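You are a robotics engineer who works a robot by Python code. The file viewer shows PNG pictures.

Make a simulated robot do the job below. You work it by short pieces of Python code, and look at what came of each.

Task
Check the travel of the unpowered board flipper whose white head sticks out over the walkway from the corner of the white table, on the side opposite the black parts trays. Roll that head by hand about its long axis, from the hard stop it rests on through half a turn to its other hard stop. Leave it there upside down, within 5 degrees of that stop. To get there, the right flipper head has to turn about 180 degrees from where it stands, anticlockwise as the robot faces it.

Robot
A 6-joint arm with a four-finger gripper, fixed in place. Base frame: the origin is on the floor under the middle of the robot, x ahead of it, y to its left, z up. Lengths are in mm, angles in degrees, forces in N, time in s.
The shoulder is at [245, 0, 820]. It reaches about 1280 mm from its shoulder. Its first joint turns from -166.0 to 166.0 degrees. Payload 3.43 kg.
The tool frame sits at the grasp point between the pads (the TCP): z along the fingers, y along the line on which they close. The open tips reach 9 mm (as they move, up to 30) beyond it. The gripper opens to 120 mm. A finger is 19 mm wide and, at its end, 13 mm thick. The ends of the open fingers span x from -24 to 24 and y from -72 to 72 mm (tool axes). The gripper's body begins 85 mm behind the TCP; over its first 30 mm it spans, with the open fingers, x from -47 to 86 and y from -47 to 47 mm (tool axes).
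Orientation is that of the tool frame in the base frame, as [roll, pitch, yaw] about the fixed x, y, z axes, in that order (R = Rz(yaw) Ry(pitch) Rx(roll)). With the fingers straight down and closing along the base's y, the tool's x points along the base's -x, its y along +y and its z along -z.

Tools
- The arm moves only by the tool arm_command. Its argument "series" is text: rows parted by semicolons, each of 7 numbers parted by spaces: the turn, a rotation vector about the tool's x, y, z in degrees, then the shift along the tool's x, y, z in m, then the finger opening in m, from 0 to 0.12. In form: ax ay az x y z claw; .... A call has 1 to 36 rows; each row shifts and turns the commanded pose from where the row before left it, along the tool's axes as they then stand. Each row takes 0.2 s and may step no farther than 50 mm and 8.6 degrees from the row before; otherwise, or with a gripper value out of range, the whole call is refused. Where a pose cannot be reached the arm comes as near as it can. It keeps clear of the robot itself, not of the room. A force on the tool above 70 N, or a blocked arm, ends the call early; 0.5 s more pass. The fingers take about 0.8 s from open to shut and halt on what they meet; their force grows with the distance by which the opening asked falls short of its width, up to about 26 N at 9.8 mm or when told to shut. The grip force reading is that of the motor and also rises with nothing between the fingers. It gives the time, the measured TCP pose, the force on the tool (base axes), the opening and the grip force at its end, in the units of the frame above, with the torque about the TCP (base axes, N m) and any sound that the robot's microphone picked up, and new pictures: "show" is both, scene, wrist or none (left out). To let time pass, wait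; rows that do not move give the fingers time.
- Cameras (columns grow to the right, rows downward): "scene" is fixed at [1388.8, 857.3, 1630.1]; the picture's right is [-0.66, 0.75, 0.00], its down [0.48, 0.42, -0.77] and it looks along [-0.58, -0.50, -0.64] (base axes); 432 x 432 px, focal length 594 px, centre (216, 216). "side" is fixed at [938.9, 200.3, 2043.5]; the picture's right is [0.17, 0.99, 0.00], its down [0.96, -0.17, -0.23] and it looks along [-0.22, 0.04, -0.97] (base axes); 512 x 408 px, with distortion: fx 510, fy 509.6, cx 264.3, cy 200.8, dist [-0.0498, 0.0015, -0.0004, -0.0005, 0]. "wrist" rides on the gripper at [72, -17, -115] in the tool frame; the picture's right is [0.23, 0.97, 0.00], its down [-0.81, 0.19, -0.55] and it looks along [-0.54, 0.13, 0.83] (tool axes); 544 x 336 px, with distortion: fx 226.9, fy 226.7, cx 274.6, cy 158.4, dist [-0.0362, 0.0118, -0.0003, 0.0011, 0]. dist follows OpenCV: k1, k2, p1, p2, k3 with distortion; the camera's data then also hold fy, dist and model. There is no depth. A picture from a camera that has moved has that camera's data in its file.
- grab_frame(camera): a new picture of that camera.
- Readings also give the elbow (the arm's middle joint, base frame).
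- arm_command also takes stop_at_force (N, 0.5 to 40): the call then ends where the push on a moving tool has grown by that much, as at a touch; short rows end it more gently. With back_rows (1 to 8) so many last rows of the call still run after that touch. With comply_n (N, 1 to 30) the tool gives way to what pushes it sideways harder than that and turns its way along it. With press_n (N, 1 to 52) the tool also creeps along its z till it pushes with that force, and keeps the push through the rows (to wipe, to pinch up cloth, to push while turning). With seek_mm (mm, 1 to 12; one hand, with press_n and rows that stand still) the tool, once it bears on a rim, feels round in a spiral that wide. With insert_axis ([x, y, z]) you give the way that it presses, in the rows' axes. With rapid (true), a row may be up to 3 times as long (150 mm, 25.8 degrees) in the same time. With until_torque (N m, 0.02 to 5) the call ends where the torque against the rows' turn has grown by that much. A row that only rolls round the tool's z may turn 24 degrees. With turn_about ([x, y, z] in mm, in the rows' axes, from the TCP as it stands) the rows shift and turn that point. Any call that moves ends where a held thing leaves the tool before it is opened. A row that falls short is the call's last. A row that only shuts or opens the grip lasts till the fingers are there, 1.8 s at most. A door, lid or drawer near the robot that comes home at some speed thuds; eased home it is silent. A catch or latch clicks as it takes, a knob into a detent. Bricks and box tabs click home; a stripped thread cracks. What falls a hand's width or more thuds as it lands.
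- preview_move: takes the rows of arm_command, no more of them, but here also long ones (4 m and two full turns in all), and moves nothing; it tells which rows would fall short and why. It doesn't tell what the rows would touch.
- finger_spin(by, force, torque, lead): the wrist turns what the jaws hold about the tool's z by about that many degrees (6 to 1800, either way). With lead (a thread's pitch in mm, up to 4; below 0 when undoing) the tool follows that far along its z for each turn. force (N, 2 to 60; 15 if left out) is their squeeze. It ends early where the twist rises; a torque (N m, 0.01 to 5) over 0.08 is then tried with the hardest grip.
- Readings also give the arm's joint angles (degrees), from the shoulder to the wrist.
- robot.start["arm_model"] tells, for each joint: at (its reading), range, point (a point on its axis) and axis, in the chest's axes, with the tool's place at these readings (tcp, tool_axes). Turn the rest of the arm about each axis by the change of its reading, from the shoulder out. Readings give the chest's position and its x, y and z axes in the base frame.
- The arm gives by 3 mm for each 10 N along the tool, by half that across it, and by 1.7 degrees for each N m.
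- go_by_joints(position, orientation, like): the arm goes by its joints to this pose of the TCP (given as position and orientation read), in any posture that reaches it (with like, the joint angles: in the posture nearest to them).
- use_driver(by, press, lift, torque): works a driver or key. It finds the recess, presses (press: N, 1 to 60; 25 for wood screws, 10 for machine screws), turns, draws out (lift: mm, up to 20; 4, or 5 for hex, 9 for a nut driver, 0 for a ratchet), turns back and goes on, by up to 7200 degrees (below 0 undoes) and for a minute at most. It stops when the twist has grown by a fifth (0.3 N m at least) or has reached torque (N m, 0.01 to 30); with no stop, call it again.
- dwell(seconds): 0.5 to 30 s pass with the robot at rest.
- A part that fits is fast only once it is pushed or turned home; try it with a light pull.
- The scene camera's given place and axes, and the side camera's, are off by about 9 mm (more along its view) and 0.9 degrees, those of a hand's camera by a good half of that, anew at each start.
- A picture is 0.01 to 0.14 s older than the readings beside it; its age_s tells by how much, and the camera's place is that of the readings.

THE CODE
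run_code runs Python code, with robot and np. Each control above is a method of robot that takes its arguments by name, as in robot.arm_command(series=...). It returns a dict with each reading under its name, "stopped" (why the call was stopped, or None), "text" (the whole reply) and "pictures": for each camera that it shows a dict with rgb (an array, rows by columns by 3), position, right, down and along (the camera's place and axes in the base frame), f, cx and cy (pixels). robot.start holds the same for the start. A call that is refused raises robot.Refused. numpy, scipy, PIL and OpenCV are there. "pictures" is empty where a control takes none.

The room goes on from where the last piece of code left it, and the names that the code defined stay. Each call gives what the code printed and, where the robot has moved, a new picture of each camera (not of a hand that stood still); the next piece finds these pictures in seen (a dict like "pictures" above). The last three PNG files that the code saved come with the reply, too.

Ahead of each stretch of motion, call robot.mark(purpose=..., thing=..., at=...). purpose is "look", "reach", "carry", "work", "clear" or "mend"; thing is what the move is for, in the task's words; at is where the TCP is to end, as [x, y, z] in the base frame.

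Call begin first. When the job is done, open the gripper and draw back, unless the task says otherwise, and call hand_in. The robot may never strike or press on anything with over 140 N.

Request:
begin()

```text
The code runs in /workdir/runs/start0.
t: 0.0
position: [334.2, 370.3, 975.6]
orientation: [180.0, 0.1, -180.0]
wrist_force: [0.5, -0.7, 0.4]
wrist_torque: [0.0, 0.01, 0.02]
gripper_width: 119.5
gripper_force: 0.0
joint angles: [-75.9, -19.5, 0.0, 99.0, 0.1, 89.5, 75.9]
elbow: [204.3, -161.0, 1289.3]
chest position: [244.8, 5.9, 822.7]
chest axes: [[1.0, 0.0003, 0.0005], [-0.0003, 1.0, -0.009], [-0.0005, 0.009, 1.0]]
at 0 s; pictures: scene, wrist, side
```

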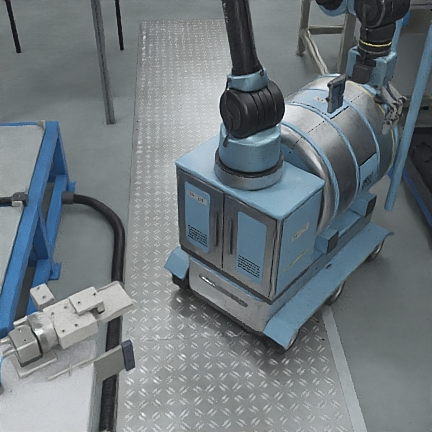

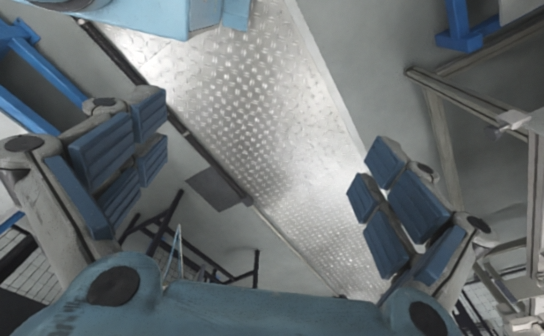

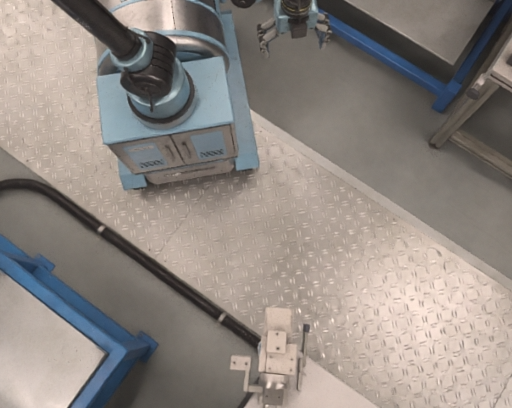

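```python
import cv2, json
from PIL import Image
s=robot.start
print(s.keys())
print(s['text'])
print(s['arm_model'])
for k,p in s['pictures'].items():
    print(k,{a:b for a,b in p.items() if a!='rgb'})
def crop(rgb,x0,y0,x1,y1,sc,name):
    im=cv2.resize(rgb[y0:y1,x0:x1],None,fx=sc,fy=sc,interpolation=cv2.INTER_CUBIC)
    Image.fromarray(im).save(name)
crop(s['pictures']['scene']['rgb'],0,260,170,410,6,'a.png')
crop(s['pictures']['side']['rgb'],210,290,340,408,8,'b.png')
```

```text
dict_keys(['stopped', 'text', 't', 'position', 'orientation', 'wrist_force', 'wrist_torque', 'gripper_width', 'gripper_force', 'joint angles', 'elbow', 'chest position', 'chest axes', 'pictures', 'arm_model'])
t: 0.0
position: [334.2, 370.3, 975.6]
orientation: [180.0, 0.1, -180.0]
wrist_force: [0.5, -0.7, 0.4]
wrist_torque: [0.0, 0.01, 0.02]
gripper_width: 119.5
gripper_force: 0.0
joint angles: [-75.9, -19.5, 0.0, 99.0, 0.1, 89.5, 75.9]
elbow: [204.3, -161.0, 1289.3]
chest position: [244.8, 5.9, 822.7]
chest axes: [[1.0, 0.0003, 0.0005], [-0.0003, 1.0, -0.009], [-0.0005, 0.009, 1.0]]
{'at': [-75.93, -19.53, 0.0, 99.02, 0.09, 89.52, 75.92], 'range': [[-164.0, 164.0], [-52.0, 84.0], [0.0, 0.0], [28.0, 167.0], [-164.0, 164.0], [-115.0, 115.0], [-172.0, 172.0]], 'point': [[0.3, -5.9, -161.9], [0.4, -7.4, -1.9], [-11.7, -57.1, 138.5], [-39.8, -173.2, 466.2], [66.2, 250.7, 400.6], [90.5, 347.7, 401.5], [90.5, 348.8, 336.5]], 'axis': [[-0.0005, 0.009, -1.0], [0.0, 0.0, 0.0], [0.0, 0.0, 0.0], [0.0, 0.0, 0.0], [0.2431, 0.97, 0.0086], [-0.97, 0.243, 0.0043], [0.0, 0.0175, -0.9999]], 'slides': [False, False, False, False, False, False, False], 'tcp': [90.5, 351.9, 158.5], 'tool_axes': [[-1.0, -0.0002, 0.0], [-0.0002, 0.9999, 0.0175], [0.0, 0.0175, -0.9999]]}
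scene {'position': array([1388.8,  857.3, 1630.1]), 'right': array([-0.6572,  0.7537,  0.    ]), 'down': array([ 0.4839,  0.4219, -0.7667]), 'along': array([-0.5779, -0.5039, -0.642 ]), 'f': 593.5, 'cx': 216.0, 'cy': 216.0, 'age_s': 0.091}
wrist {'position': array([ 261.3,  352.6, 1090.3]), 'right': array([-2.304e-01,  9.731e-01,  2.000e-04]), 'down': array([0.8102, 0.1916, 0.554 ]), 'along': array([ 0.5391,  0.1278, -0.8325]), 'f': 226.9, 'cx': 274.6, 'cy': 158.4, 'fy': 226.7, 'dist': array([-0.0362,  0.0118, -0.0003,  0.0011,  0.    ]), 'model': 'radial', 'age_s': 0.042}
side {'position': array([ 938.9,  200.3, 2043.5]), 'right': array([0.1702, 0.9854, 0.    ]), 'down': array([ 0.9594, -0.1657, -0.2282]), 'along': array([-0.2249,  0.0388, -0.9736]), 'f': 510.0, 'cx': 264.3, 'cy': 200.8, 'fy': 509.6, 'dist': array([-0.0498,  0.0015, -0.0004, -0.0005,  0.    ]), 'model': 'radial', 'age_s': 0.062}
at 0 s; pictures: a.png, b.png
```

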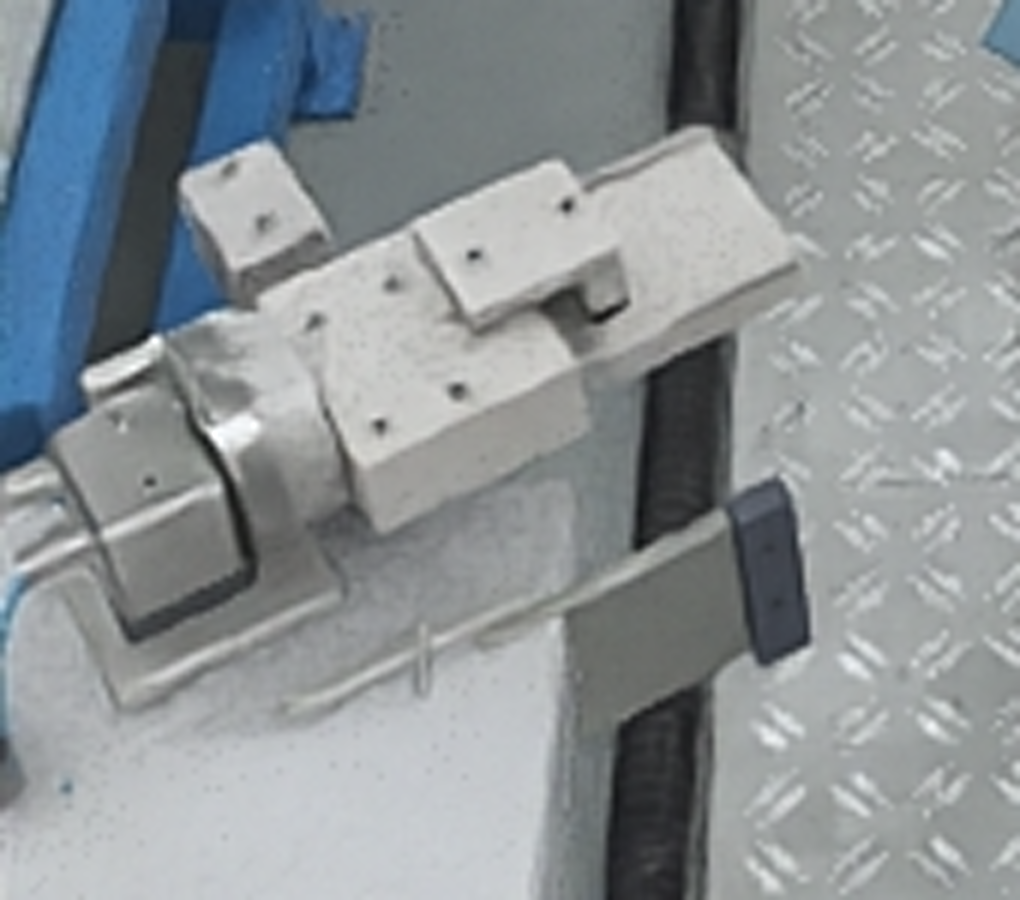

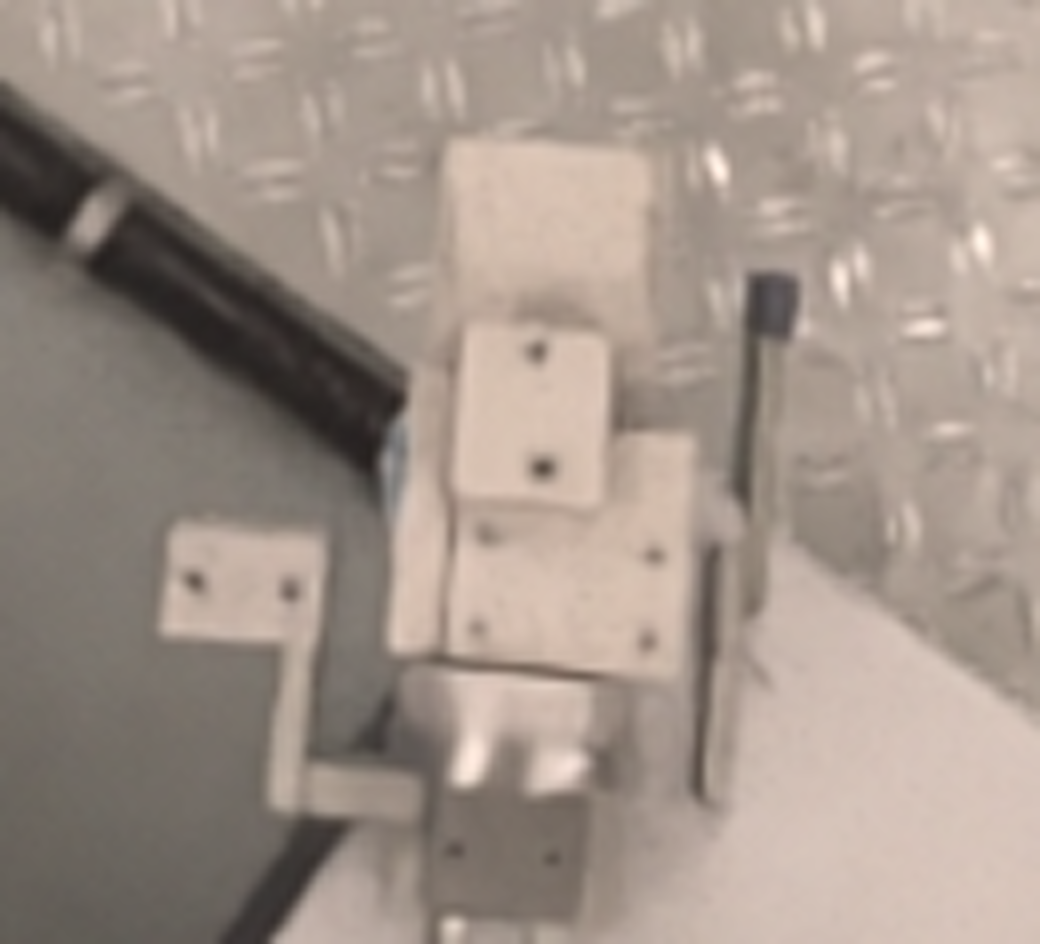

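```python
def ray(p,u,v):
    K=np.array([[p['f'],0,p['cx']],[0,p.get('fy',p['f']),p['cy']],[0,0,1]])
    d=np.array(p.get('dist',np.zeros(5)),float)
    x,y=cv2.undistortPoints(np.array([[[u,v]]],float),K,d)[0,0]
    r=np.array(p['right'])*x+np.array(p['down'])*y+np.array(p['along'])
    return np.array(p['position'],float),r/np.linalg.norm(r)
def proj(p,X):
    K=np.array([[p['f'],0,p['cx']],[0,p.get('fy',p['f']),p['cy']],[0,0,1]])
    d=np.array(p.get('dist',np.zeros(5)),float)
    R=np.array([p['right'],p['down'],p['along']])
    Xc=(np.atleast_2d(X)-p['position'])@R.T
    return cv2.projectPoints(Xc.astype(float),np.zeros(3),np.zeros(3),K,d)[0][:,0]
def tri(rays):
    A=np.zeros((3,3));b=np.zeros(3)
    for o,r in rays:
        M=np.eye(3)-np.outer(r,r);A+=M;b+=M@o
    X=np.linalg.solve(A,b)
    return X,[np.linalg.norm(np.cross(X-o,r)) for o,r in rays]
sc=s['pictures']['scene'];sd=s['pictures']['side']
pts={'top1':((568,205),(537,351)),'top2':((474,256),(542,467)),
'b1':((392,283),(487,533)),'b2':((316,321),(478,629)),'b3':((458,390),(654,553)),'b4':((380,426),(647,640)),
'tipL':((706,130),(450,143)),'tipR':((797,245),(650,150)),
's1':((230,170),(193,580)),'s2':((264,220),(291,588)),
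'm1':((120,420),(455,850)),'m2':((151,482),(553,858)),
'bodyFR':((580,362),(695,435)),'bodyBR':((362,468),(680,678)),
'topFL':((558,160),(465,325)),'topFR':((620,243),(610,330)),'topBR':((472,318),(603,505)),'topBL':((415,225),(457,498)),
'blueF':((778,482),(775,275)),'blueB':((730,505),(772,338))}
P={}
for k,(a,b) in pts.items():
    X,e=tri([ray(sc,(a[0]+.5)/6-.5,260+(a[1]+.5)/6-.5),ray(sd,210+(b[0]+.5)/8-.5,290+(b[1]+.5)/8-.5)])
    P[k]=X;print(k,X.round(1),np.round(e,1))
fr=[robot.grab_frame(camera='scene') for i in range(6)]
print(fr[0].keys())
A=np.mean([f['pictures']['scene']['rgb'] for f in fr],0).astype(np.uint8)
fr=[robot.grab_frame(camera='side') for i in range(6)]
B=np.mean([f['pictures']['side']['rgb'] for f in fr],0).astype(np.uint8)
crop(A,0,260,170,410,6,'a.png')
crop(B,210,290,340,408,8,'b.png')
crop(A,0,0,432,432,2.5,'c.png')
```

```text
top1 [979.4 219.4 840.4] [6.7 6.7]
top2 [1011.3  215.3  841.6] [6.7 6.7]
b1 [1028.   196.4  830.1] [7.4 7.4]
b2 [1052.6  190.1  829.3] [6. 6.]
b3 [1041.2  242.8  830. ] [6.9 6.9]
b4 [1064.4  236.6  830.3] [6.7 6.7]
tipL [916.3 205.1 813.2] [6.4 6.4]
tipR [929.2 262.5 812.6] [7.3 7.3]
s1 [1027.1  110.8  817.6] [6.9 6.9]
s2 [1033.9  138.4  820.4] [7. 7.]
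m1 [1111.   173.7  824.7] [5.3 5.3]
m2 [1118.2  200.4  826. ] [5.9 5.9]
bodyFR [1010.9  260.3  828.9] [6.9 6.9]
bodyBR [1076.5  244.   829.1] [6.8 6.8]
topFL [968.4 200.6 837.9] [6.3 6.3]
topFR [977.5 240.9 837.9] [7.1 7.1]
topBR [1025.   230.6  837.7] [6.8 6.8]
topBL [1015.   190.5  839.8] [5.8 5.8]
blueF [972.5 295.6 767.1] [7.8 7.8]
blueB [989.7 291.8 769. ] [6.6 6.6]
dict_keys(['stopped', 'text', 'taken', 'pictures'])
at 0 s; pictures: a.png, b.png, c.png
```

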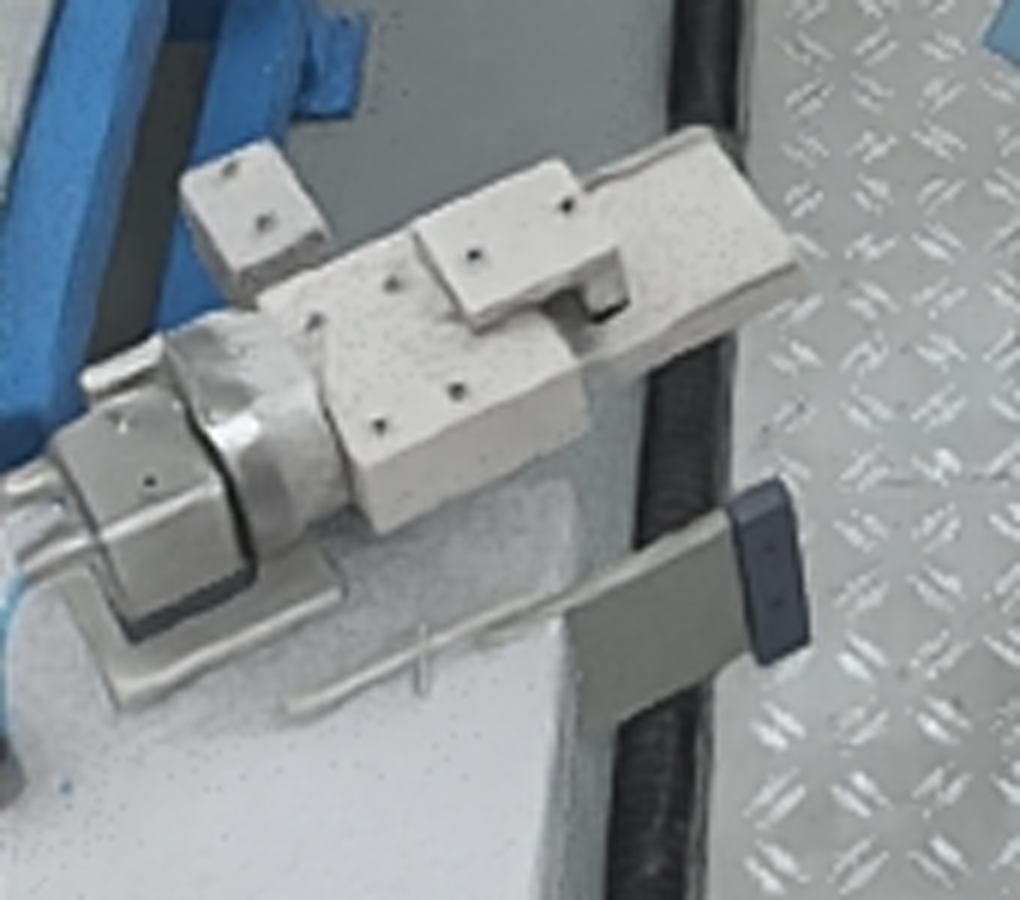

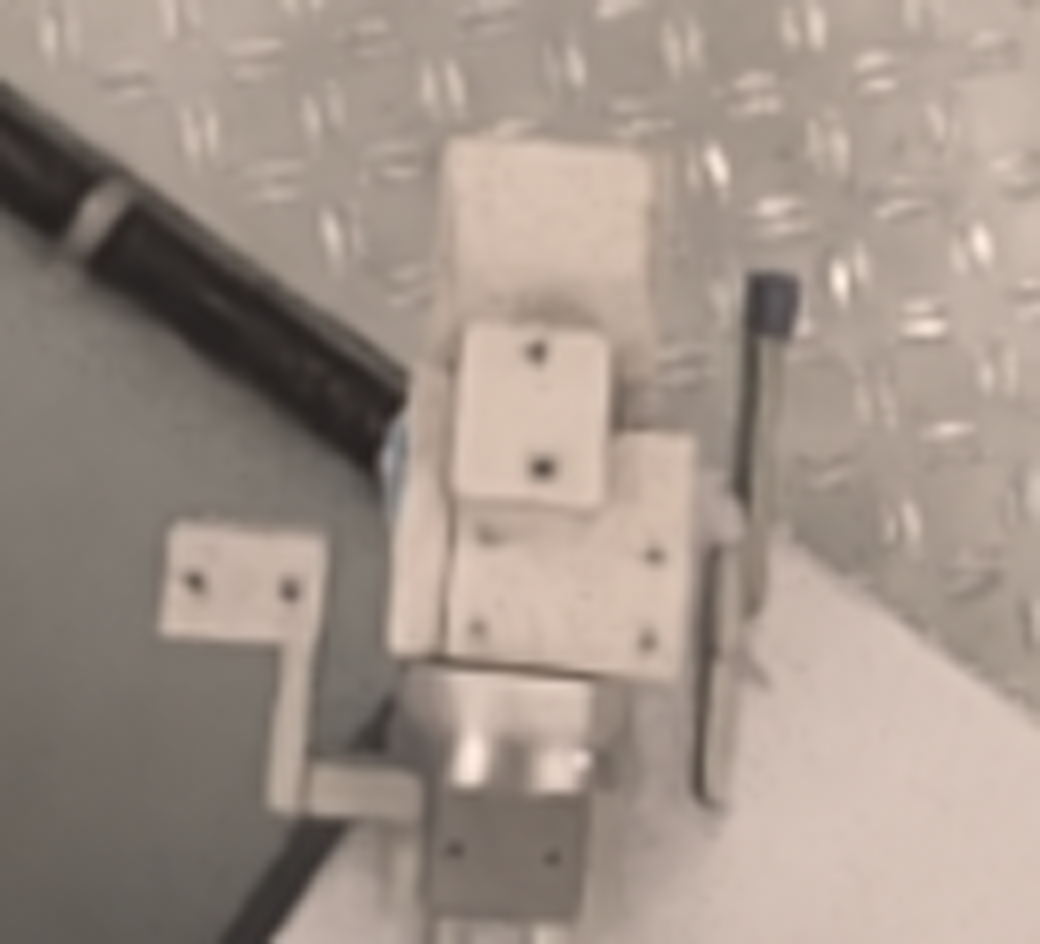

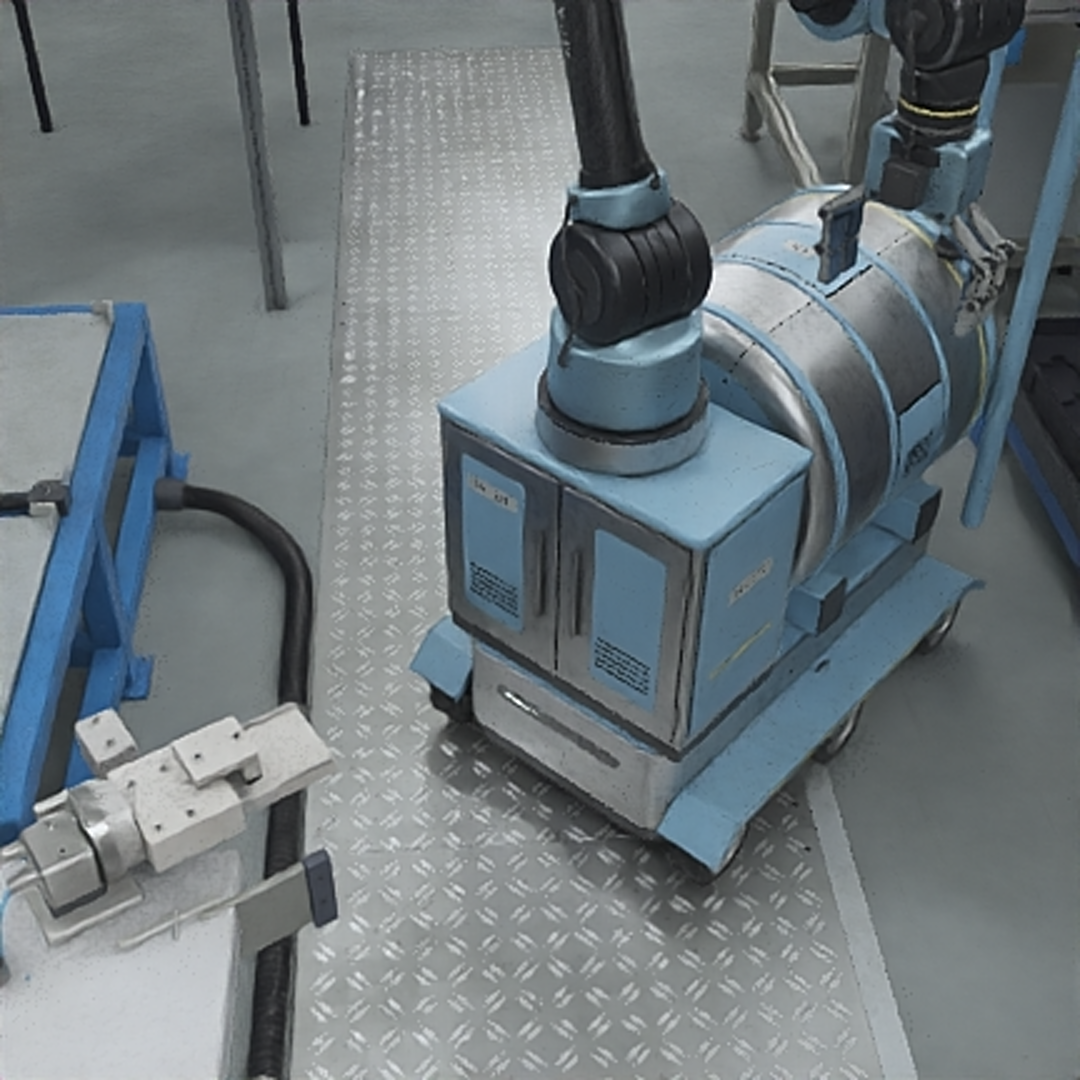

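```python
from scipy.spatial.transform import Rotation as Rot, Slerp
from scipy.optimize import least_squares
am=s['arm_model']
CP=np.array(s['chest position']);CA=np.array(s['chest axes']).T
ax=np.array(am['axis']);pt=np.array(am['point']);q0=np.array(am['at'])
print(CP+CA@np.array(am['tcp']), CP+CA.T@np.array(am['tcp']), CP+CA@pt[3], CP+CA.T@pt[3])
ax[1]=ax[5];ax[3]=ax[5];ax[2]=[0,0,1]
def fk(q,sg=(1,1)):
    R=np.eye(3);t=np.zeros(3);el=None
    for i in range(7):
        a=ax[i]/np.linalg.norm(ax[i])
        if i==1:a=a*sg[0]
        if i==3:a=a*sg[1];el=R@pt[3]+t
        Ri=Rot.from_rotvec(a*np.radians(q[i]-q0[i])).as_matrix()
        t=t+R@(pt[i]-Ri@pt[i]);R=R@Ri
    return CP+CA@(R@np.array(am['tcp'])+t),CA@R@np.array(am['tool_axes']).T,CP+CA@el
def ik(p,R,qi):
    idx=[0,1,3,4,5,6]
    def f(x):
        q=np.zeros(7);q[idx]=x
        pp,RR,_=fk(q)
        return np.r_[pp-p,300*Rot.from_matrix(RR@R.T).as_rotvec()]
    r=least_squares(f,np.array(qi,float)[idx]);q=np.zeros(7);q[idx]=r.x
    return q,r.cost
yaw=np.radians(-14);a=np.array([np.cos(yaw),np.sin(yaw),0]);up=np.array([0,0,1.]);lf=np.cross(up,a)
tip=np.array([923,234,806.])
RA=np.c_[lf,up,a]   # camera left
RB=np.c_[-lf,-up,a] # camera right
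for nm,R in(('A',RA),('B',RB)):
  for qi in([-30,25,0,115,50,-60,0],[-30,25,0,115,-120,60,0],[-30,25,0,115,120,60,0]):
    for d in(-130,25):
        q,c=ik(tip+a*d,R,qi);q2,c2=ik(tip+a*d,R@Rot.from_euler('z',-20,degrees=True).as_matrix(),q)
        print(nm,d,q.round(0),round(c,3),q2.round(0),fk(q)[2].round())
```

```text
[335.11518 359.25365 978.07815] [335.48482 356.34635 984.32185] [ 204.81886 -163.11614 1290.4389 ] [ 205.18114 -171.48386 1287.3611 ]
A -130 [-46.  23.   0. 111.  65. -73.  58.] 0.0 [-46.  23.   0. 111.  65. -73.  38.] [ 380.  137. 1280.]
A 25 [-32.  30.   0.  99.  54. -63.  58.] 0.0 [-32.  30.   0.  99.  54. -63.  38.] [ 454.  127. 1254.]
A -130 [ -46.   23.    0.  110. -115.   73. -122.] 0.0 [ -46.   23.    0.  110. -115.   73. -142.] [ 380.  137. 1280.]
A 25 [ -32.   30.    0.   99. -126.   63. -122.] 0.0 [ -32.   30.    0.   99. -126.   63. -142.] [ 454.  127. 1254.]
A -130 [ -46.   23.    0.  110.  245.   73. -122.] 0.0 [ -46.   23.    0.  110.  245.   73. -142.] [ 380.  137. 1280.]
A 25 [-32.  30.   0.  99.  54. -63.  58.] 0.0 [-32.  30.   0.  99.  54. -63.  38.] [ 454.  127. 1254.]
B -130 [ -46.   23.    0.  111.   65.  -73. -122.] 0.0 [ -46.   23.    0.  111.   65.  -73. -142.] [ 380.  137. 1280.]
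B 25 [ -32.   30.    0.   99.   54.  -63. -122.] 0.0 [ -32.   30.    0.   99.   54.  -63. -142.] [ 454.  127. 1254.]
B -130 [ -46.   23.    0.  110. -115.   73.   58.] 0.0 [ -46.   23.    0.  110. -115.   73.   38.] [ 380.  137. 1280.]
B 25 [ -32.   30.    0.   99. -126.   63.   58.] 0.0 [ -32.   30.    0.   99. -126.   63.   38.] [ 454.  127. 1254.]
B -130 [-46.  23.   0. 110. 245.  73.  58.] 0.0 [-46.  23.   0. 110. 245.  73.  38.] [ 380.  137. 1280.]
B 25 [-32.  30.   0.  99. 234.  63.  58.] 0.0 [-32.  30.   0.  99. 234.  63.  38.] [ 454.  127. 1254.]
at 0 s; pictures: none, as the robot has not moved
```

```python
def pose(r): return np.array(r['position'],float),Rot.from_euler('xyz',r['orientation'],degrees=True).as_matrix()
def rows_from(poses,claws):
    out=[]
    for (p0,R0),(p1,R1),c in zip(poses[:-1],poses[1:],claws):
        rv=Rot.from_matrix(R0.T@R1).as_rotvec(degrees=True);d=R0.T@(p1-p0)/1000
        out.append(' '.join(f'{v:.4f}' for v in rv)+' '+' '.join(f'{v:.6f}' for v in d)+f' {c:.4f}')
    return '; '.join(out)
def ease(n): 
    t=np.linspace(0,1,n+1);return t*t*(3-2*t)
def line(p0,R0,p1,R1,n):
    sl=Slerp([0,1],Rot.from_matrix([R0,R1]))
    return [(p0+(p1-p0)*u,sl(u).as_matrix()) for u in ease(n)]
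p0,R0=pose(s)
pre=tip-a*100
print(np.degrees(Rot.from_matrix(R0.T@RB).magnitude()))
n=24
path=line(p0,R0,pre,RB,n)
q=q0.copy()
for p,R in path[::2]:
    q,c=ik(p,R,q);print(p.round(),q.round(),round(c,2))
ser=rows_from(path,0.12+(0.06-0.12)*ease(n)[1:])
print(robot.preview_move(series=ser)['text'])
print(robot.preview_move(series=ser+'; 0 0 0 0 0 0.125 0.06; 0 0 -90 0 0 0 0.06; 0 0 -100 0 0 0 0.06')['text'])
```

```text
112.22176643933975
[334. 370. 976.] [-77. -18.   0.  98.  -0.  89.  77.] 0.0
[344. 368. 972.] [-76. -17.   0.  98.  -2.  90.  75.] 0.0
[371. 362. 963.] [-75. -15.   0.  98.  -6.  91.  70.] 0.0
[411. 353. 949.] [-73. -12.   0.  98. -13.  92.  64.] 0.0
[462. 341. 932.] [-71.  -9.   0.  98. -22.  91.  57.] 0.0
[519. 328. 912.] [-68.  -5.   0. 100. -34.  88.  51.] 0.0
[580. 314. 891.] [-66.  -1.   0. 102. -46.  84.  46.] 0.0
[641. 300. 870.] [-62.   4.   0. 105. -60.  78.  45.] 0.0
[698. 287. 850.] [-57.   9.   0. 107. -76.  73.  47.] 0.0
[749. 276. 832.] [-52.  14.   0. 109. -91.  70.  50.] 0.0
[790. 266. 819.] [ -47.   19.    0.  109. -105.   70.   54.] 0.0
[816. 260. 809.] [ -44.   23.    0.  109. -114.   70.   57.] 0.0
[826. 258. 806.] [ -43.   24.    0.  109. -118.   71.   58.] 0.0
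would fall short: row 24 (row 24: joint 3 at its end (1 is at the shoulder); short by 3.0 mm and 1.0 degrees; no clear posture reaches the last pose from here; it does with the tool turned by [0.0, 0.0, -15.0] degrees about the base axes)
would fall short: row 24, 27 (row 24: joint 3 at its end (1 is at the shoulder); short by 3.0 mm and 1.0 degrees; another posture of the arm reaches the last pose)
at 0 s; pictures: scene, wrist, side
```

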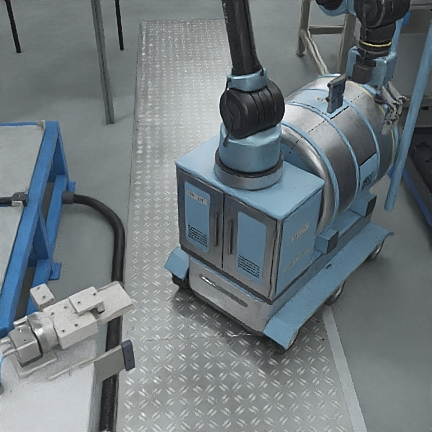

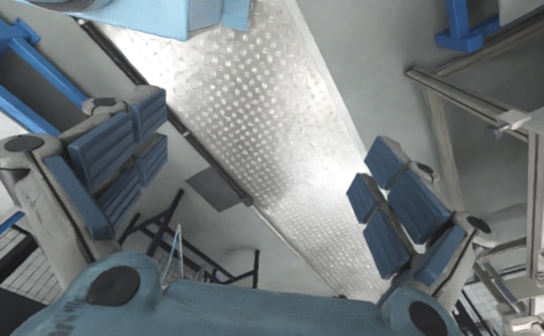

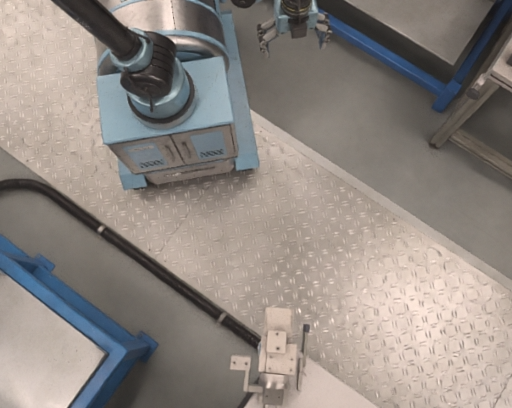

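```python
def pv(ser):
    t=robot.preview_move(series=ser);return t['text']
for nm,R in(('B',RB),('A',RA)):
  for d in(-140,-100,-50,25):
    path=line(p0,R0,tip+a*d,R,24)
    ser=rows_from(path,[0.06]*24)
    print(nm,d,pv(ser))
  print(nm,'turn',pv(ser+'; 0 0 -20 0 0 0 0.06'*10))
print(robot.preview_move(series=ser))
```

```text
B -140 would fall short: row 22, 23 (row 22: joint 3 at its end (1 is at the shoulder); short by 6.0 mm and 1.0 degrees; no clear posture reaches the last pose from here; it does with the tool turned by [0.0, 0.0, -15.0] degrees about the base axes)
B -100 every row is in reach
B -50 every row is in reach
B 25 every row is in reach
B turn would fall short: row 33, 34 (row 33: joint 6 at its end (1 is at the shoulder); short by 0.0 mm and 7.0 degrees; another posture of the arm reaches the last pose)
A -140 would fall short: row 21, 23 (row 21: joint 3, 6 at its end (1 is at the shoulder); short by 15.0 mm and 4.0 degrees; no clear posture reaches the last pose from here; it does with the tool turned by [4.0, 15.0, 0.0] degrees about the base axes)
A -100 would fall short: row 22 (row 22: joint 3, 6 at its end (1 is at the shoulder); short by 12.0 mm and 5.0 degrees; no clear posture reaches the last pose from here; it does with the tool turned by [4.0, 15.0, 0.0] degrees about the base axes)
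A -50 would fall short: row 22 (row 22: joint 6 at its end (1 is at the shoulder); short by 6.0 mm and 4.0 degrees; another posture of the arm reaches the last pose)
A 25 would fall short: row 22 (row 22: joint 6 at its end (1 is at the shoulder); short by 7.0 mm and 3.0 degrees; another posture of the arm reaches the last pose)
A turn would fall short: row 22, 23, 24 (row 22: joint 6 at its end (1 is at the shoulder); short by 7.0 mm and 3.0 degrees; another posture of the arm reaches the last pose)
{'stopped': None, 'text': 'would fall short: row 22 (row 22: joint 6 at its end (1 is at the shoulder); short by 7.0 mm and 3.0 degrees; another posture of the arm reaches the last pose)', 'would fall short': 'row 22 (row 22: joint 6 at its end (1 is at the shoulder); short by 7.0 mm and 3.0 degrees; another posture of the arm reaches the last pose)', 'pictures': {}}
at 0 s; pictures: scene, wrist, side
```

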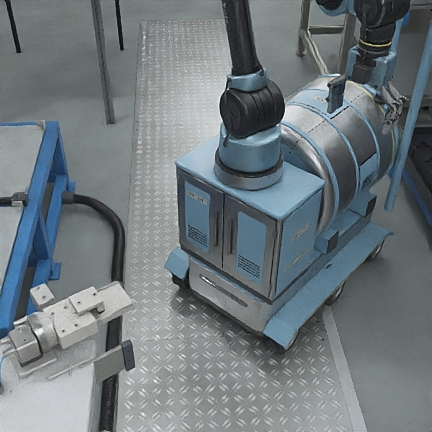

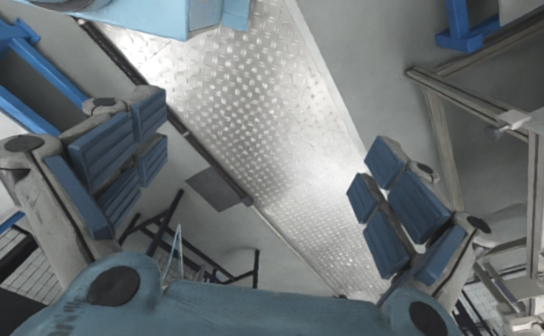

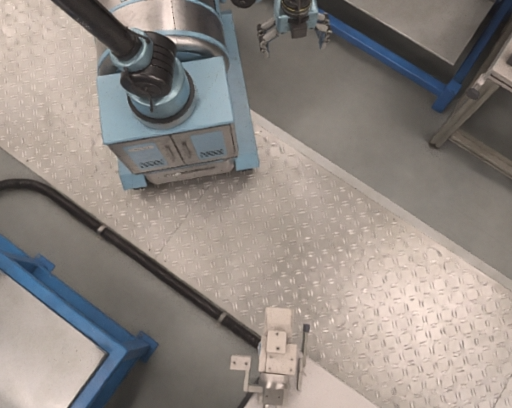

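```python
print('roll+',pv('; '.join(['0 0 10 0 0 0 0.12']*36)))
print('roll-',pv('; '.join(['0 0 -10 0 0 0 0.12']*36)))
def jpath(qa,qb,n):
    ps=[fk(qa+(qb-qa)*u)[:2] for u in np.linspace(0,1,n+1)]
    return ps
for j,dl in((3,72),(3,-72),(4,-180),(4,180),(5,36),(0,72),(1,72)):
    qb=q0.copy();qb[j]+=dl
    print(j,dl,pv(rows_from(jpath(q0,qb,36),[0.06]*36)))
```

```text
roll+ would fall short: row 10, 11, 12, 13, 14, 15, 16, 17, 18, 19, 20, 21, 22, 23, 24, 25, 26, 27, 28 (row 10: joint 6 at its end (1 is at the shoulder); short by 1.0 mm and 3.0 degrees; another posture of the arm reaches the last pose)
roll- would fall short: row 26, 27, 28, 29, 30, 31, 32, 33, 34, 35, 36 (row 26: joint 6 at its end (1 is at the shoulder); short by 2.0 mm and 11.0 degrees; another posture of the arm reaches the last pose)
3 72 would fall short: row 14, 16, 17, 18, 19, 20, 21, 22, 23, 24, 25, 26, 27, 28, 29, 30, 31, 32, 33, 34, 35, 36 (row 14: joint 5 at its end (1 is at the shoulder); short by 11.0 mm and 3.0 degrees; no clear posture reaches the last pose from here; it does with the tool turned by [-5.0, 11.0, -28.0] degrees about the base axes)
3 -72 would fall short: row 29, 30, 31, 32, 33, 34, 35, 36 (row 29: joint 3 at its end (1 is at the shoulder); short by 18.0 mm and 1.0 degrees; no clear posture reaches the last pose from here)
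4 -180 would fall short: row 34, 35, 36 (row 34: joint 4 at its end (1 is at the shoulder); short by 21.0 mm and 6.0 degrees; another posture of the arm reaches the last pose)
4 180 would fall short: row 34, 35, 36 (row 34: joint 4 at its end (1 is at the shoulder); short by 21.0 mm and 6.0 degrees; another posture of the arm reaches the last pose)
5 36 would fall short: row 28, 31, 34 (row 28: joint 5 at its end (1 is at the shoulder); short by 4.0 mm and 3.0 degrees; no clear posture reaches the last pose from here; it does with the tool turned by [15.0, -1.0, -2.0] degrees about the base axes)
0 72 every row is in reach
1 72 would fall short: row 14, 16, 18, 20, 22, 24, 26, 28, 30, 32, 34, 36 (row 14: joint 5 at its end (1 is at the shoulder); short by 7.0 mm and 3.0 degrees; no clear posture reaches the last pose from here)
at 0 s; pictures: scene, wrist, side
```

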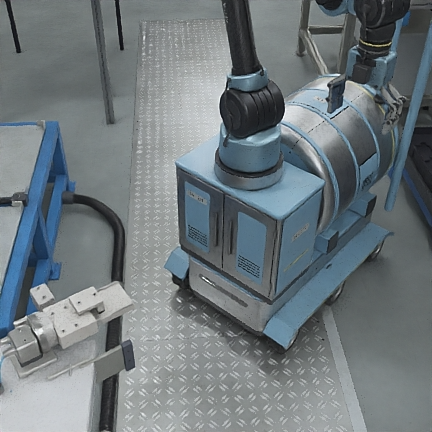

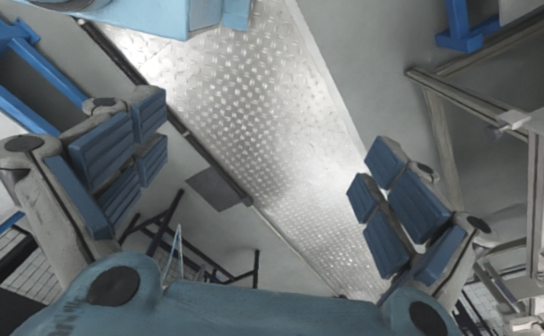

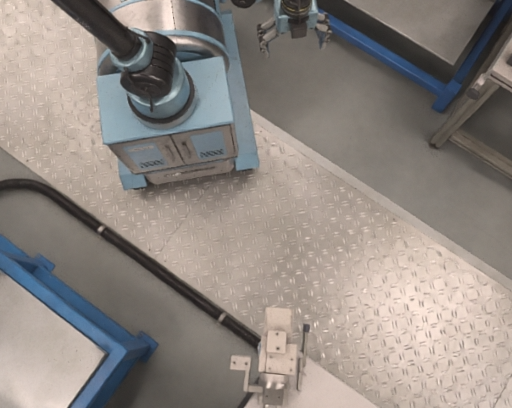

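```python
def fk(q):
    a1=ax[0]/np.linalg.norm(ax[0]);ap=np.array(am['axis'][5]);ap=ap/np.linalg.norm(ap)
    rot=lambda a_,d:Rot.from_rotvec(a_/np.linalg.norm(a_)*np.radians(d)).as_matrix()
    el=pt[1]+rot(ap,q[1]-q0[1])@(pt[3]-pt[1]);wb=el+rot(ap,q[3]-q0[3])@(pt[4]-pt[3])
    R1=rot(a1,q[0]-q0[0]);t1=pt[0]-R1@pt[0]
    R=R1.copy();t=t1+R1@(wb-pt[4])
    for i in(4,5,6):
        Ri=rot(ax[i],q[i]-q0[i]);t=t+R@(pt[i]-Ri@pt[i]);R=R@Ri
    return CP+CA@(R@np.array(am['tcp'])+t),CA@R@np.array(am['tool_axes']).T,CP+CA@(R1@el+t1)
RC=np.c_[-up,lf,a];print(np.linalg.det(RC))
pre=tip-a*85
n=20
path=line(p0,R0,pre,RC,n)
q=q0.copy()
for p,R in path[::2]:
    q,c=ik(p,R,q);print(p.round(),q.round(),round(c,2),fk(q)[2].round())
ser=rows_from(path,0.12+(0.09-0.12)*ease(n)[1:])
print(pv(ser))
print(pv(ser+'; 0 0 0 0 0 0.1 0.09'+'; 0 0 -20 0 0 0 0.06'*10+'; 0 0 0 0 0 -0.09 0.09'))
```

```text
1.0
[334. 370. 976.] [-77. -18.   0. 100.  -0.  90.  77.] 0.0 [ 210. -150. 1295.]
[348. 367. 971.] [-76. -18.   0. 101.  -3.  90.  76.] 0.0 [ 208. -150. 1295.]
[387. 358. 958.] [-74. -18.   0. 103.  -9.  89.  76.] 0.0 [ 204. -148. 1295.]
[444. 345. 939.] [-72. -17.   0. 107. -19.  87.  75.] 0.0 [ 200. -139. 1297.]
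[512. 330. 916.] [-68. -15.   0. 114. -31.  83.  74.] 0.0 [ 199. -118. 1303.]
[587. 312. 891.] [-63.  -9.   0. 125. -44.  78.  74.] 0.0 [ 210.  -73. 1313.]
[662. 295. 866.] [-57.   0.   0. 138. -57.  72.  75.] 0.0 [ 2.450e+02 -1.000e+00  1.319e+03]
[731. 280. 843.] [-51.  12.   0. 151. -69.  65.  79.] 0.0 [ 310.   79. 1308.]
[788. 267. 824.] [-46.  23.   0. 160. -79.  59.  83.] 0.0 [ 381.  140. 1279.]
[826. 258. 811.] [-42.  31.   0. 165. -87.  56.  88.] 0.0 [ 434.  171. 1249.]
[841. 255. 806.] [-41.  34.   0. 167. -90.  55.  90.] 0.0 [ 453.  180. 1236.]
every row is in reach
every row is in reach
at 0 s; pictures: scene, wrist, side
```

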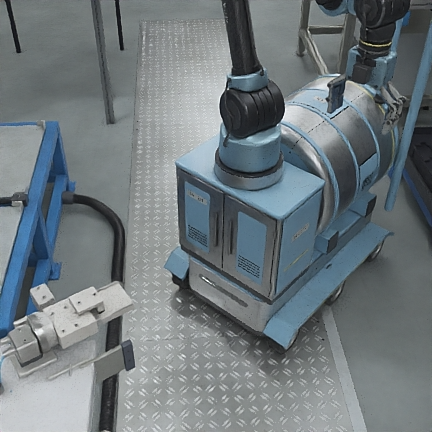

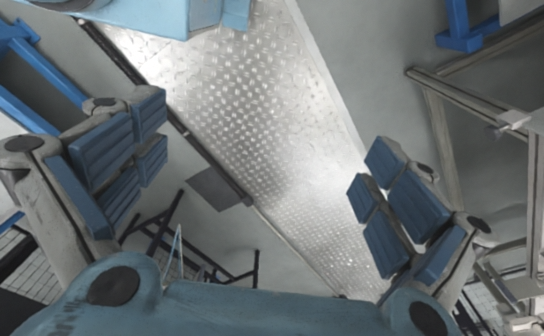

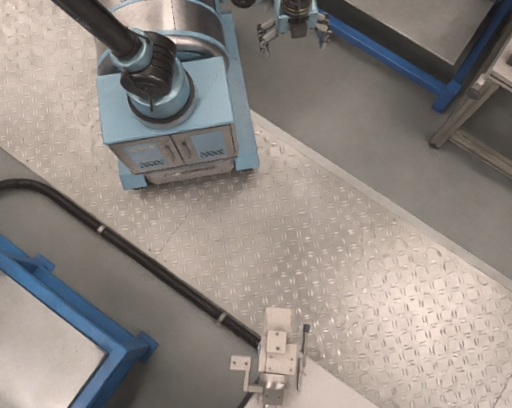

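```python
pre=tip-a*90+up*20
Rpre=Rot.from_rotvec(lf*np.radians(8)).as_matrix()@RC
print(Rpre[:,2])
n=18
path=line(p0,R0,pre,Rpre,n)
ser=rows_from(path,0.12+(0.09-0.12)*ease(n)[1:])
t=pv(ser);print(t)
assert 'every row' in t
robot.mark(purpose='reach',thing='flipper head',at=pre.round().tolist())
r1=robot.arm_command(series=ser,show='both')
print(r1['text']);cmd=(pre,Rpre);print(pre,Rot.from_matrix(pose(r1)[1]@Rpre.T).as_rotvec(degrees=True))
w1=robot.grab_frame(camera='wrist')['pictures']['wrist']
sc1=robot.grab_frame(camera='scene')['pictures']['scene']
sd1=robot.grab_frame(camera='side')['pictures']['side']
crop(w1['rgb'],170,20,420,220,5,'a.png')
crop(sc1['rgb'],0,200,260,410,5,'b.png')
crop(sd1['rgb'],200,220,350,408,6,'c.png')
```

```text
[ 0.96085287 -0.23956753 -0.1391731 ]
every row is in reach
t: 4.8
position: [836.2, 255.0, 825.8]
orientation: [-179.1, 81.8, 167.0]
wrist_force: [-0.1, -0.1, 0.1]
wrist_torque: [-0.02, -0.02, -0.01]
gripper_width: 89.0
gripper_force: 0.0
joint angles: [-40.3, 24.7, 0.0, 158.5, -79.8, 54.7, 84.4]
elbow: [401.5, 135.7, 1273.4]
joints allow a turn about the tool's z of: [80.0, -250.0]
chest position: [245.0, 5.9, 822.6]
chest axes: [[1.0, 0.0003, 0.0003], [-0.0003, 1.0, -0.009], [-0.0003, 0.009, 1.0]]
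[835.67338464 255.7729706  826.        ] [-0.0766185   0.22407124  0.10897683]
at 5 s; pictures: scene, wrist, side, a.png, b.png, c.png
```

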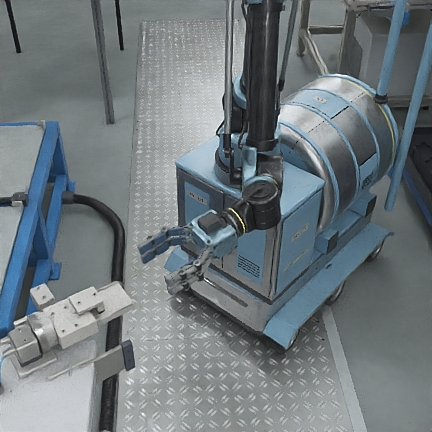

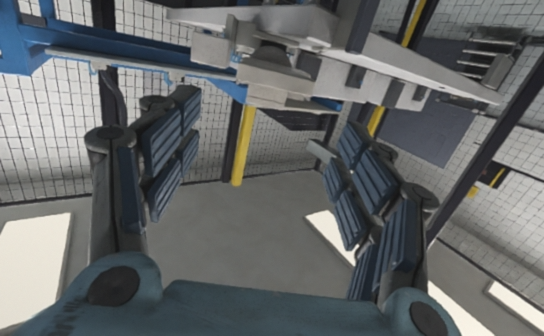

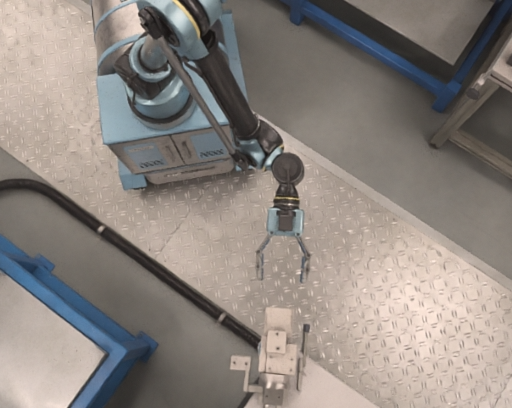

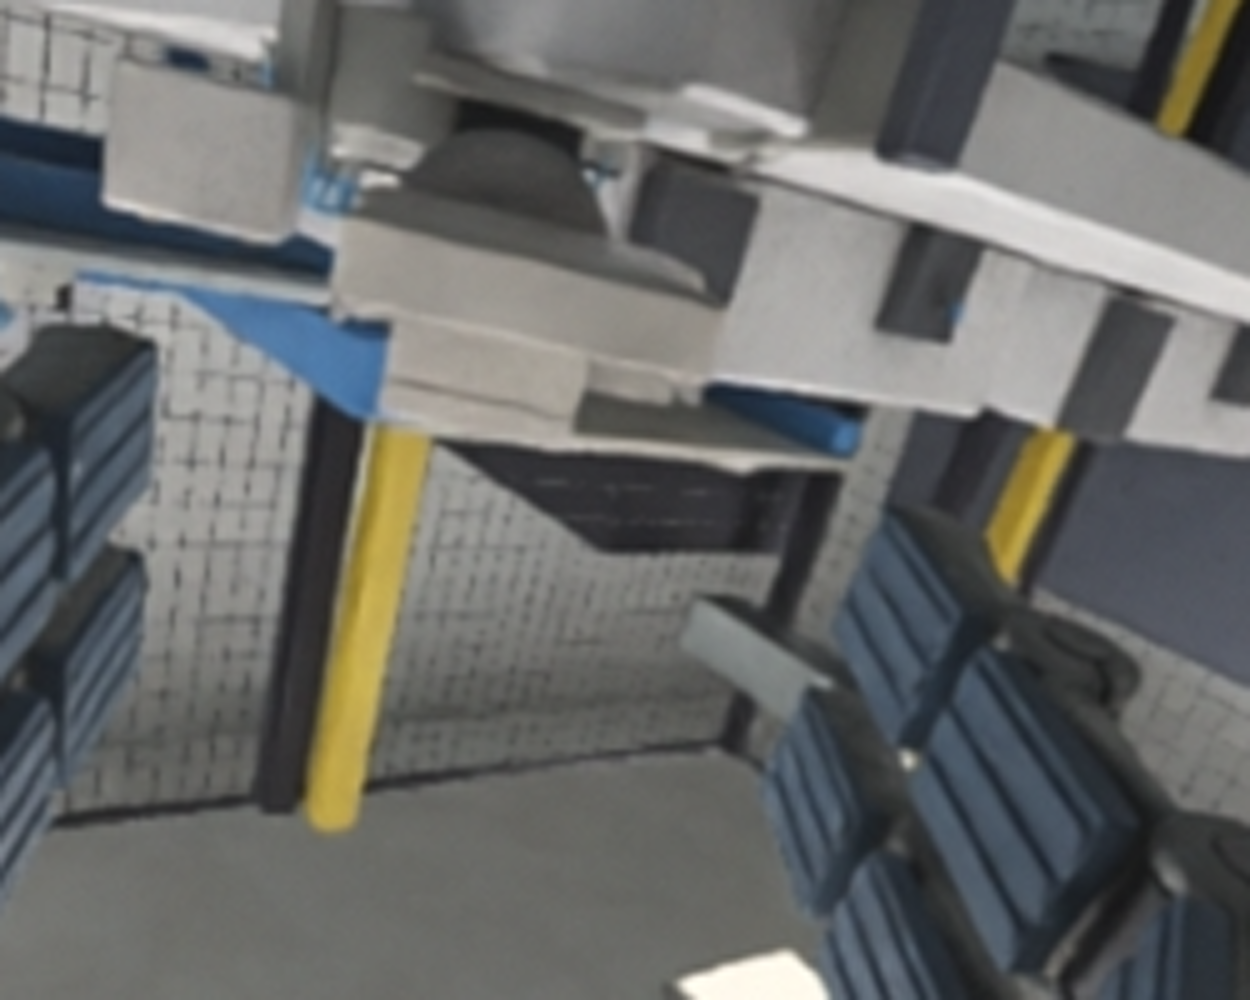

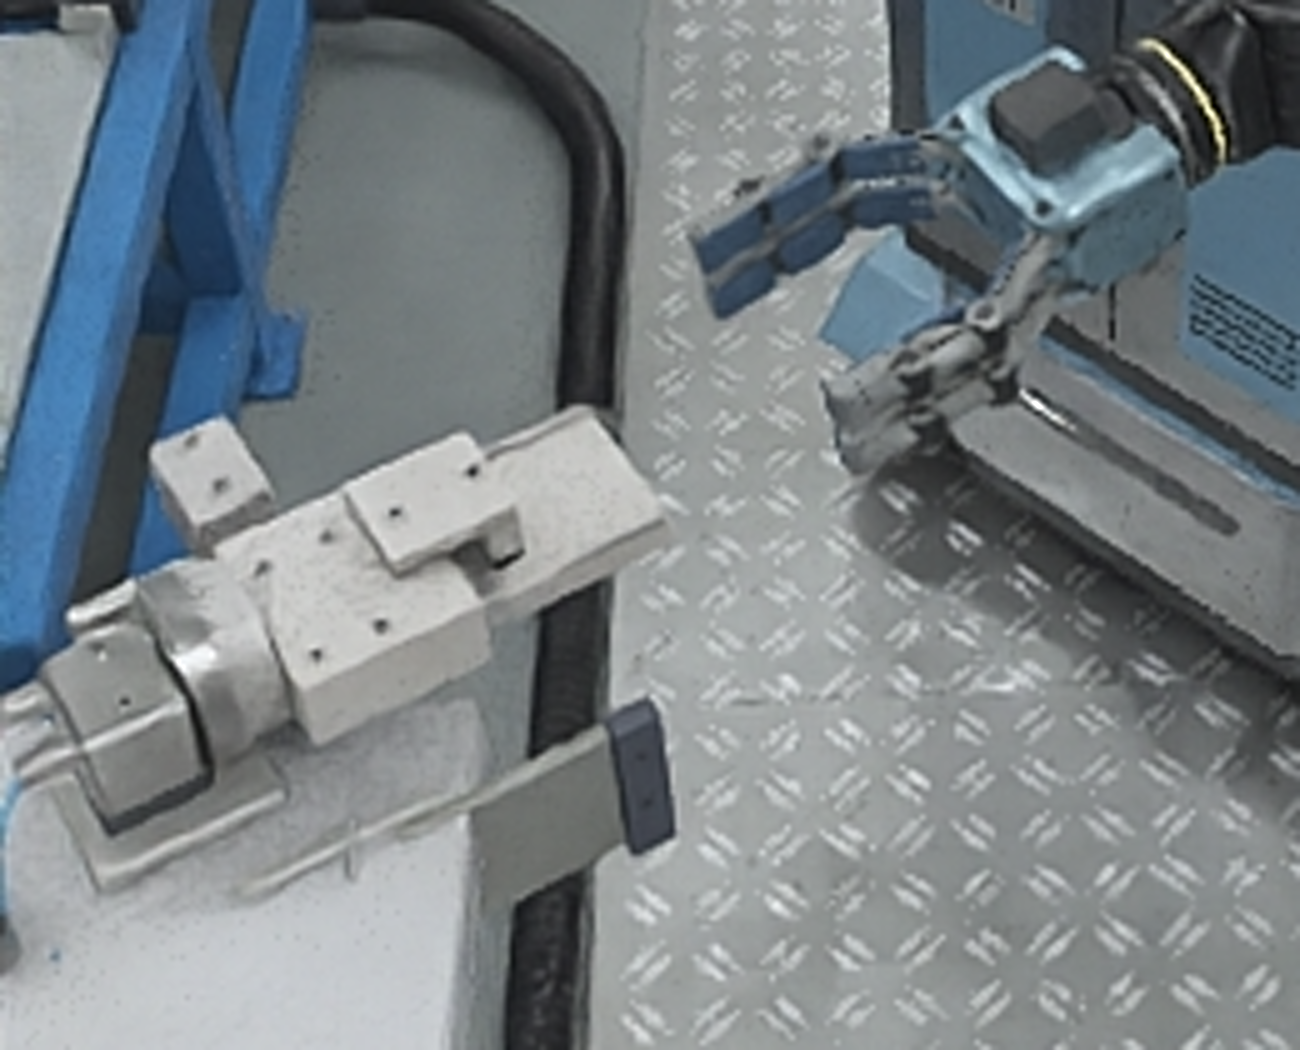

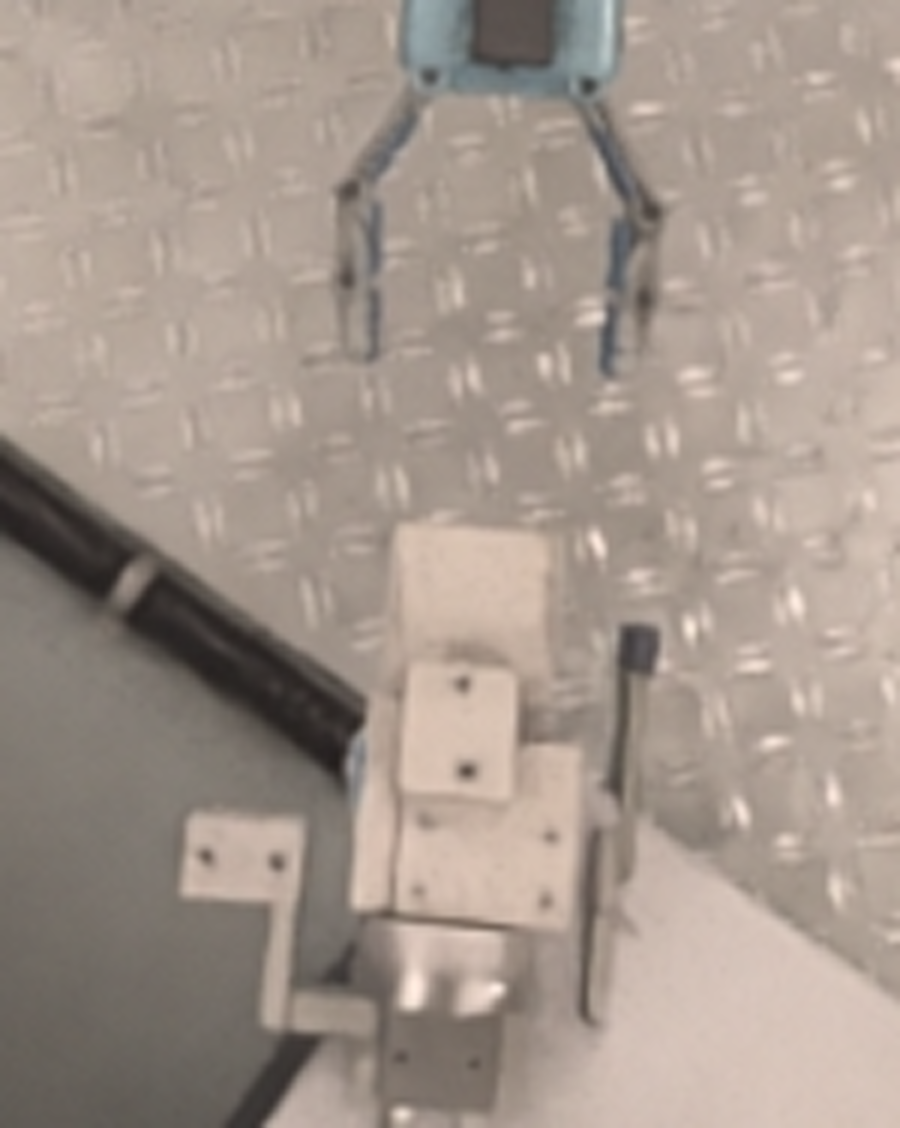

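```python
def rectify(p,org,e1,e2,ext1,ext2,sc_,name,grid=10):
    u=np.arange(ext1[0],ext1[1],1/sc_);v=np.arange(ext2[0],ext2[1],1/sc_)
    U,V=np.meshgrid(u,v);X=org+U.reshape(-1,1)*e1+V.reshape(-1,1)*e2
    R=np.array([p['right'],p['down'],p['along']]);Xc=(X-p['position'])@R.T
    x=Xc[:,0]/Xc[:,2];y=Xc[:,1]/Xc[:,2];k=p.get('dist',np.zeros(5));r2=x*x+y*y
    g=1+k[0]*r2+k[1]*r2**2
    xd=x*g+2*k[2]*x*y+k[3]*(r2+2*x*x);yd=y*g+k[2]*(r2+2*y*y)+2*k[3]*x*y
    mx=(p['f']*xd+p['cx']).reshape(U.shape).astype(np.float32);my=(p.get('fy',p['f'])*yd+p['cy']).reshape(U.shape).astype(np.float32)
    im=cv2.remap(p['rgb'],mx,my,cv2.INTER_CUBIC)
    for gx in range(int(ext1[0]),int(ext1[1]),grid):
        for gy in range(int(ext2[0]),int(ext2[1]),grid):
            cv2.circle(im,(int((gx-ext1[0])*sc_),int((gy-ext2[0])*sc_)),4 if (gx==0 and gy==0) else 1,(255,0,0),-1)
    Image.fromarray(im).save(name);return im
rectify(w1,tip,-lf,-up,(-80,80),(-50,80),7,'a.png')
def tips(r,zt=20):
    p,R=pose(r);w=r['gripper_width']/2
    return np.array([p+R@np.array([x,y,zt]) for y in(-w,w) for x in(-24,-5,5,24)])
def over(p,X,box,sc_,name):
    x0,y0,x1,y1=box
    im=cv2.resize(p['rgb'][y0:y1,x0:x1],None,fx=sc_,fy=sc_,interpolation=cv2.INTER_CUBIC)
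    for u,v in proj(p,X):
        cv2.circle(im,(int((u-x0+.5)*sc_),int((v-y0+.5)*sc_)),3,(255,0,0),-1)
    Image.fromarray(im).save(name)
over(w1,tips(r1),(120,50,420,260),4,'b.png')
over(sc1,tips(r1),(100,200,260,330),7,'c.png')
print((proj(sd1,tips(r1))-[200,220]+.5)*6)
print(w1['position'],(w1['position']-tip)@np.c_[a,lf,up])
```

```text
[[364.08871913 364.05024839]
 [364.86025437 360.77656075]
 [365.25667803 359.09447751]
 [365.99226233 355.97324155]
 [592.9993937  380.41572658]
 [590.17730214 376.88442743]
 [588.72727466 375.06998071]
 [586.03666732 371.70313865]]
[711.7 267.3 770.3] [-213.07948609  -18.80724886  -35.7       ]
at 5 s; pictures: a.png, b.png, c.png
```

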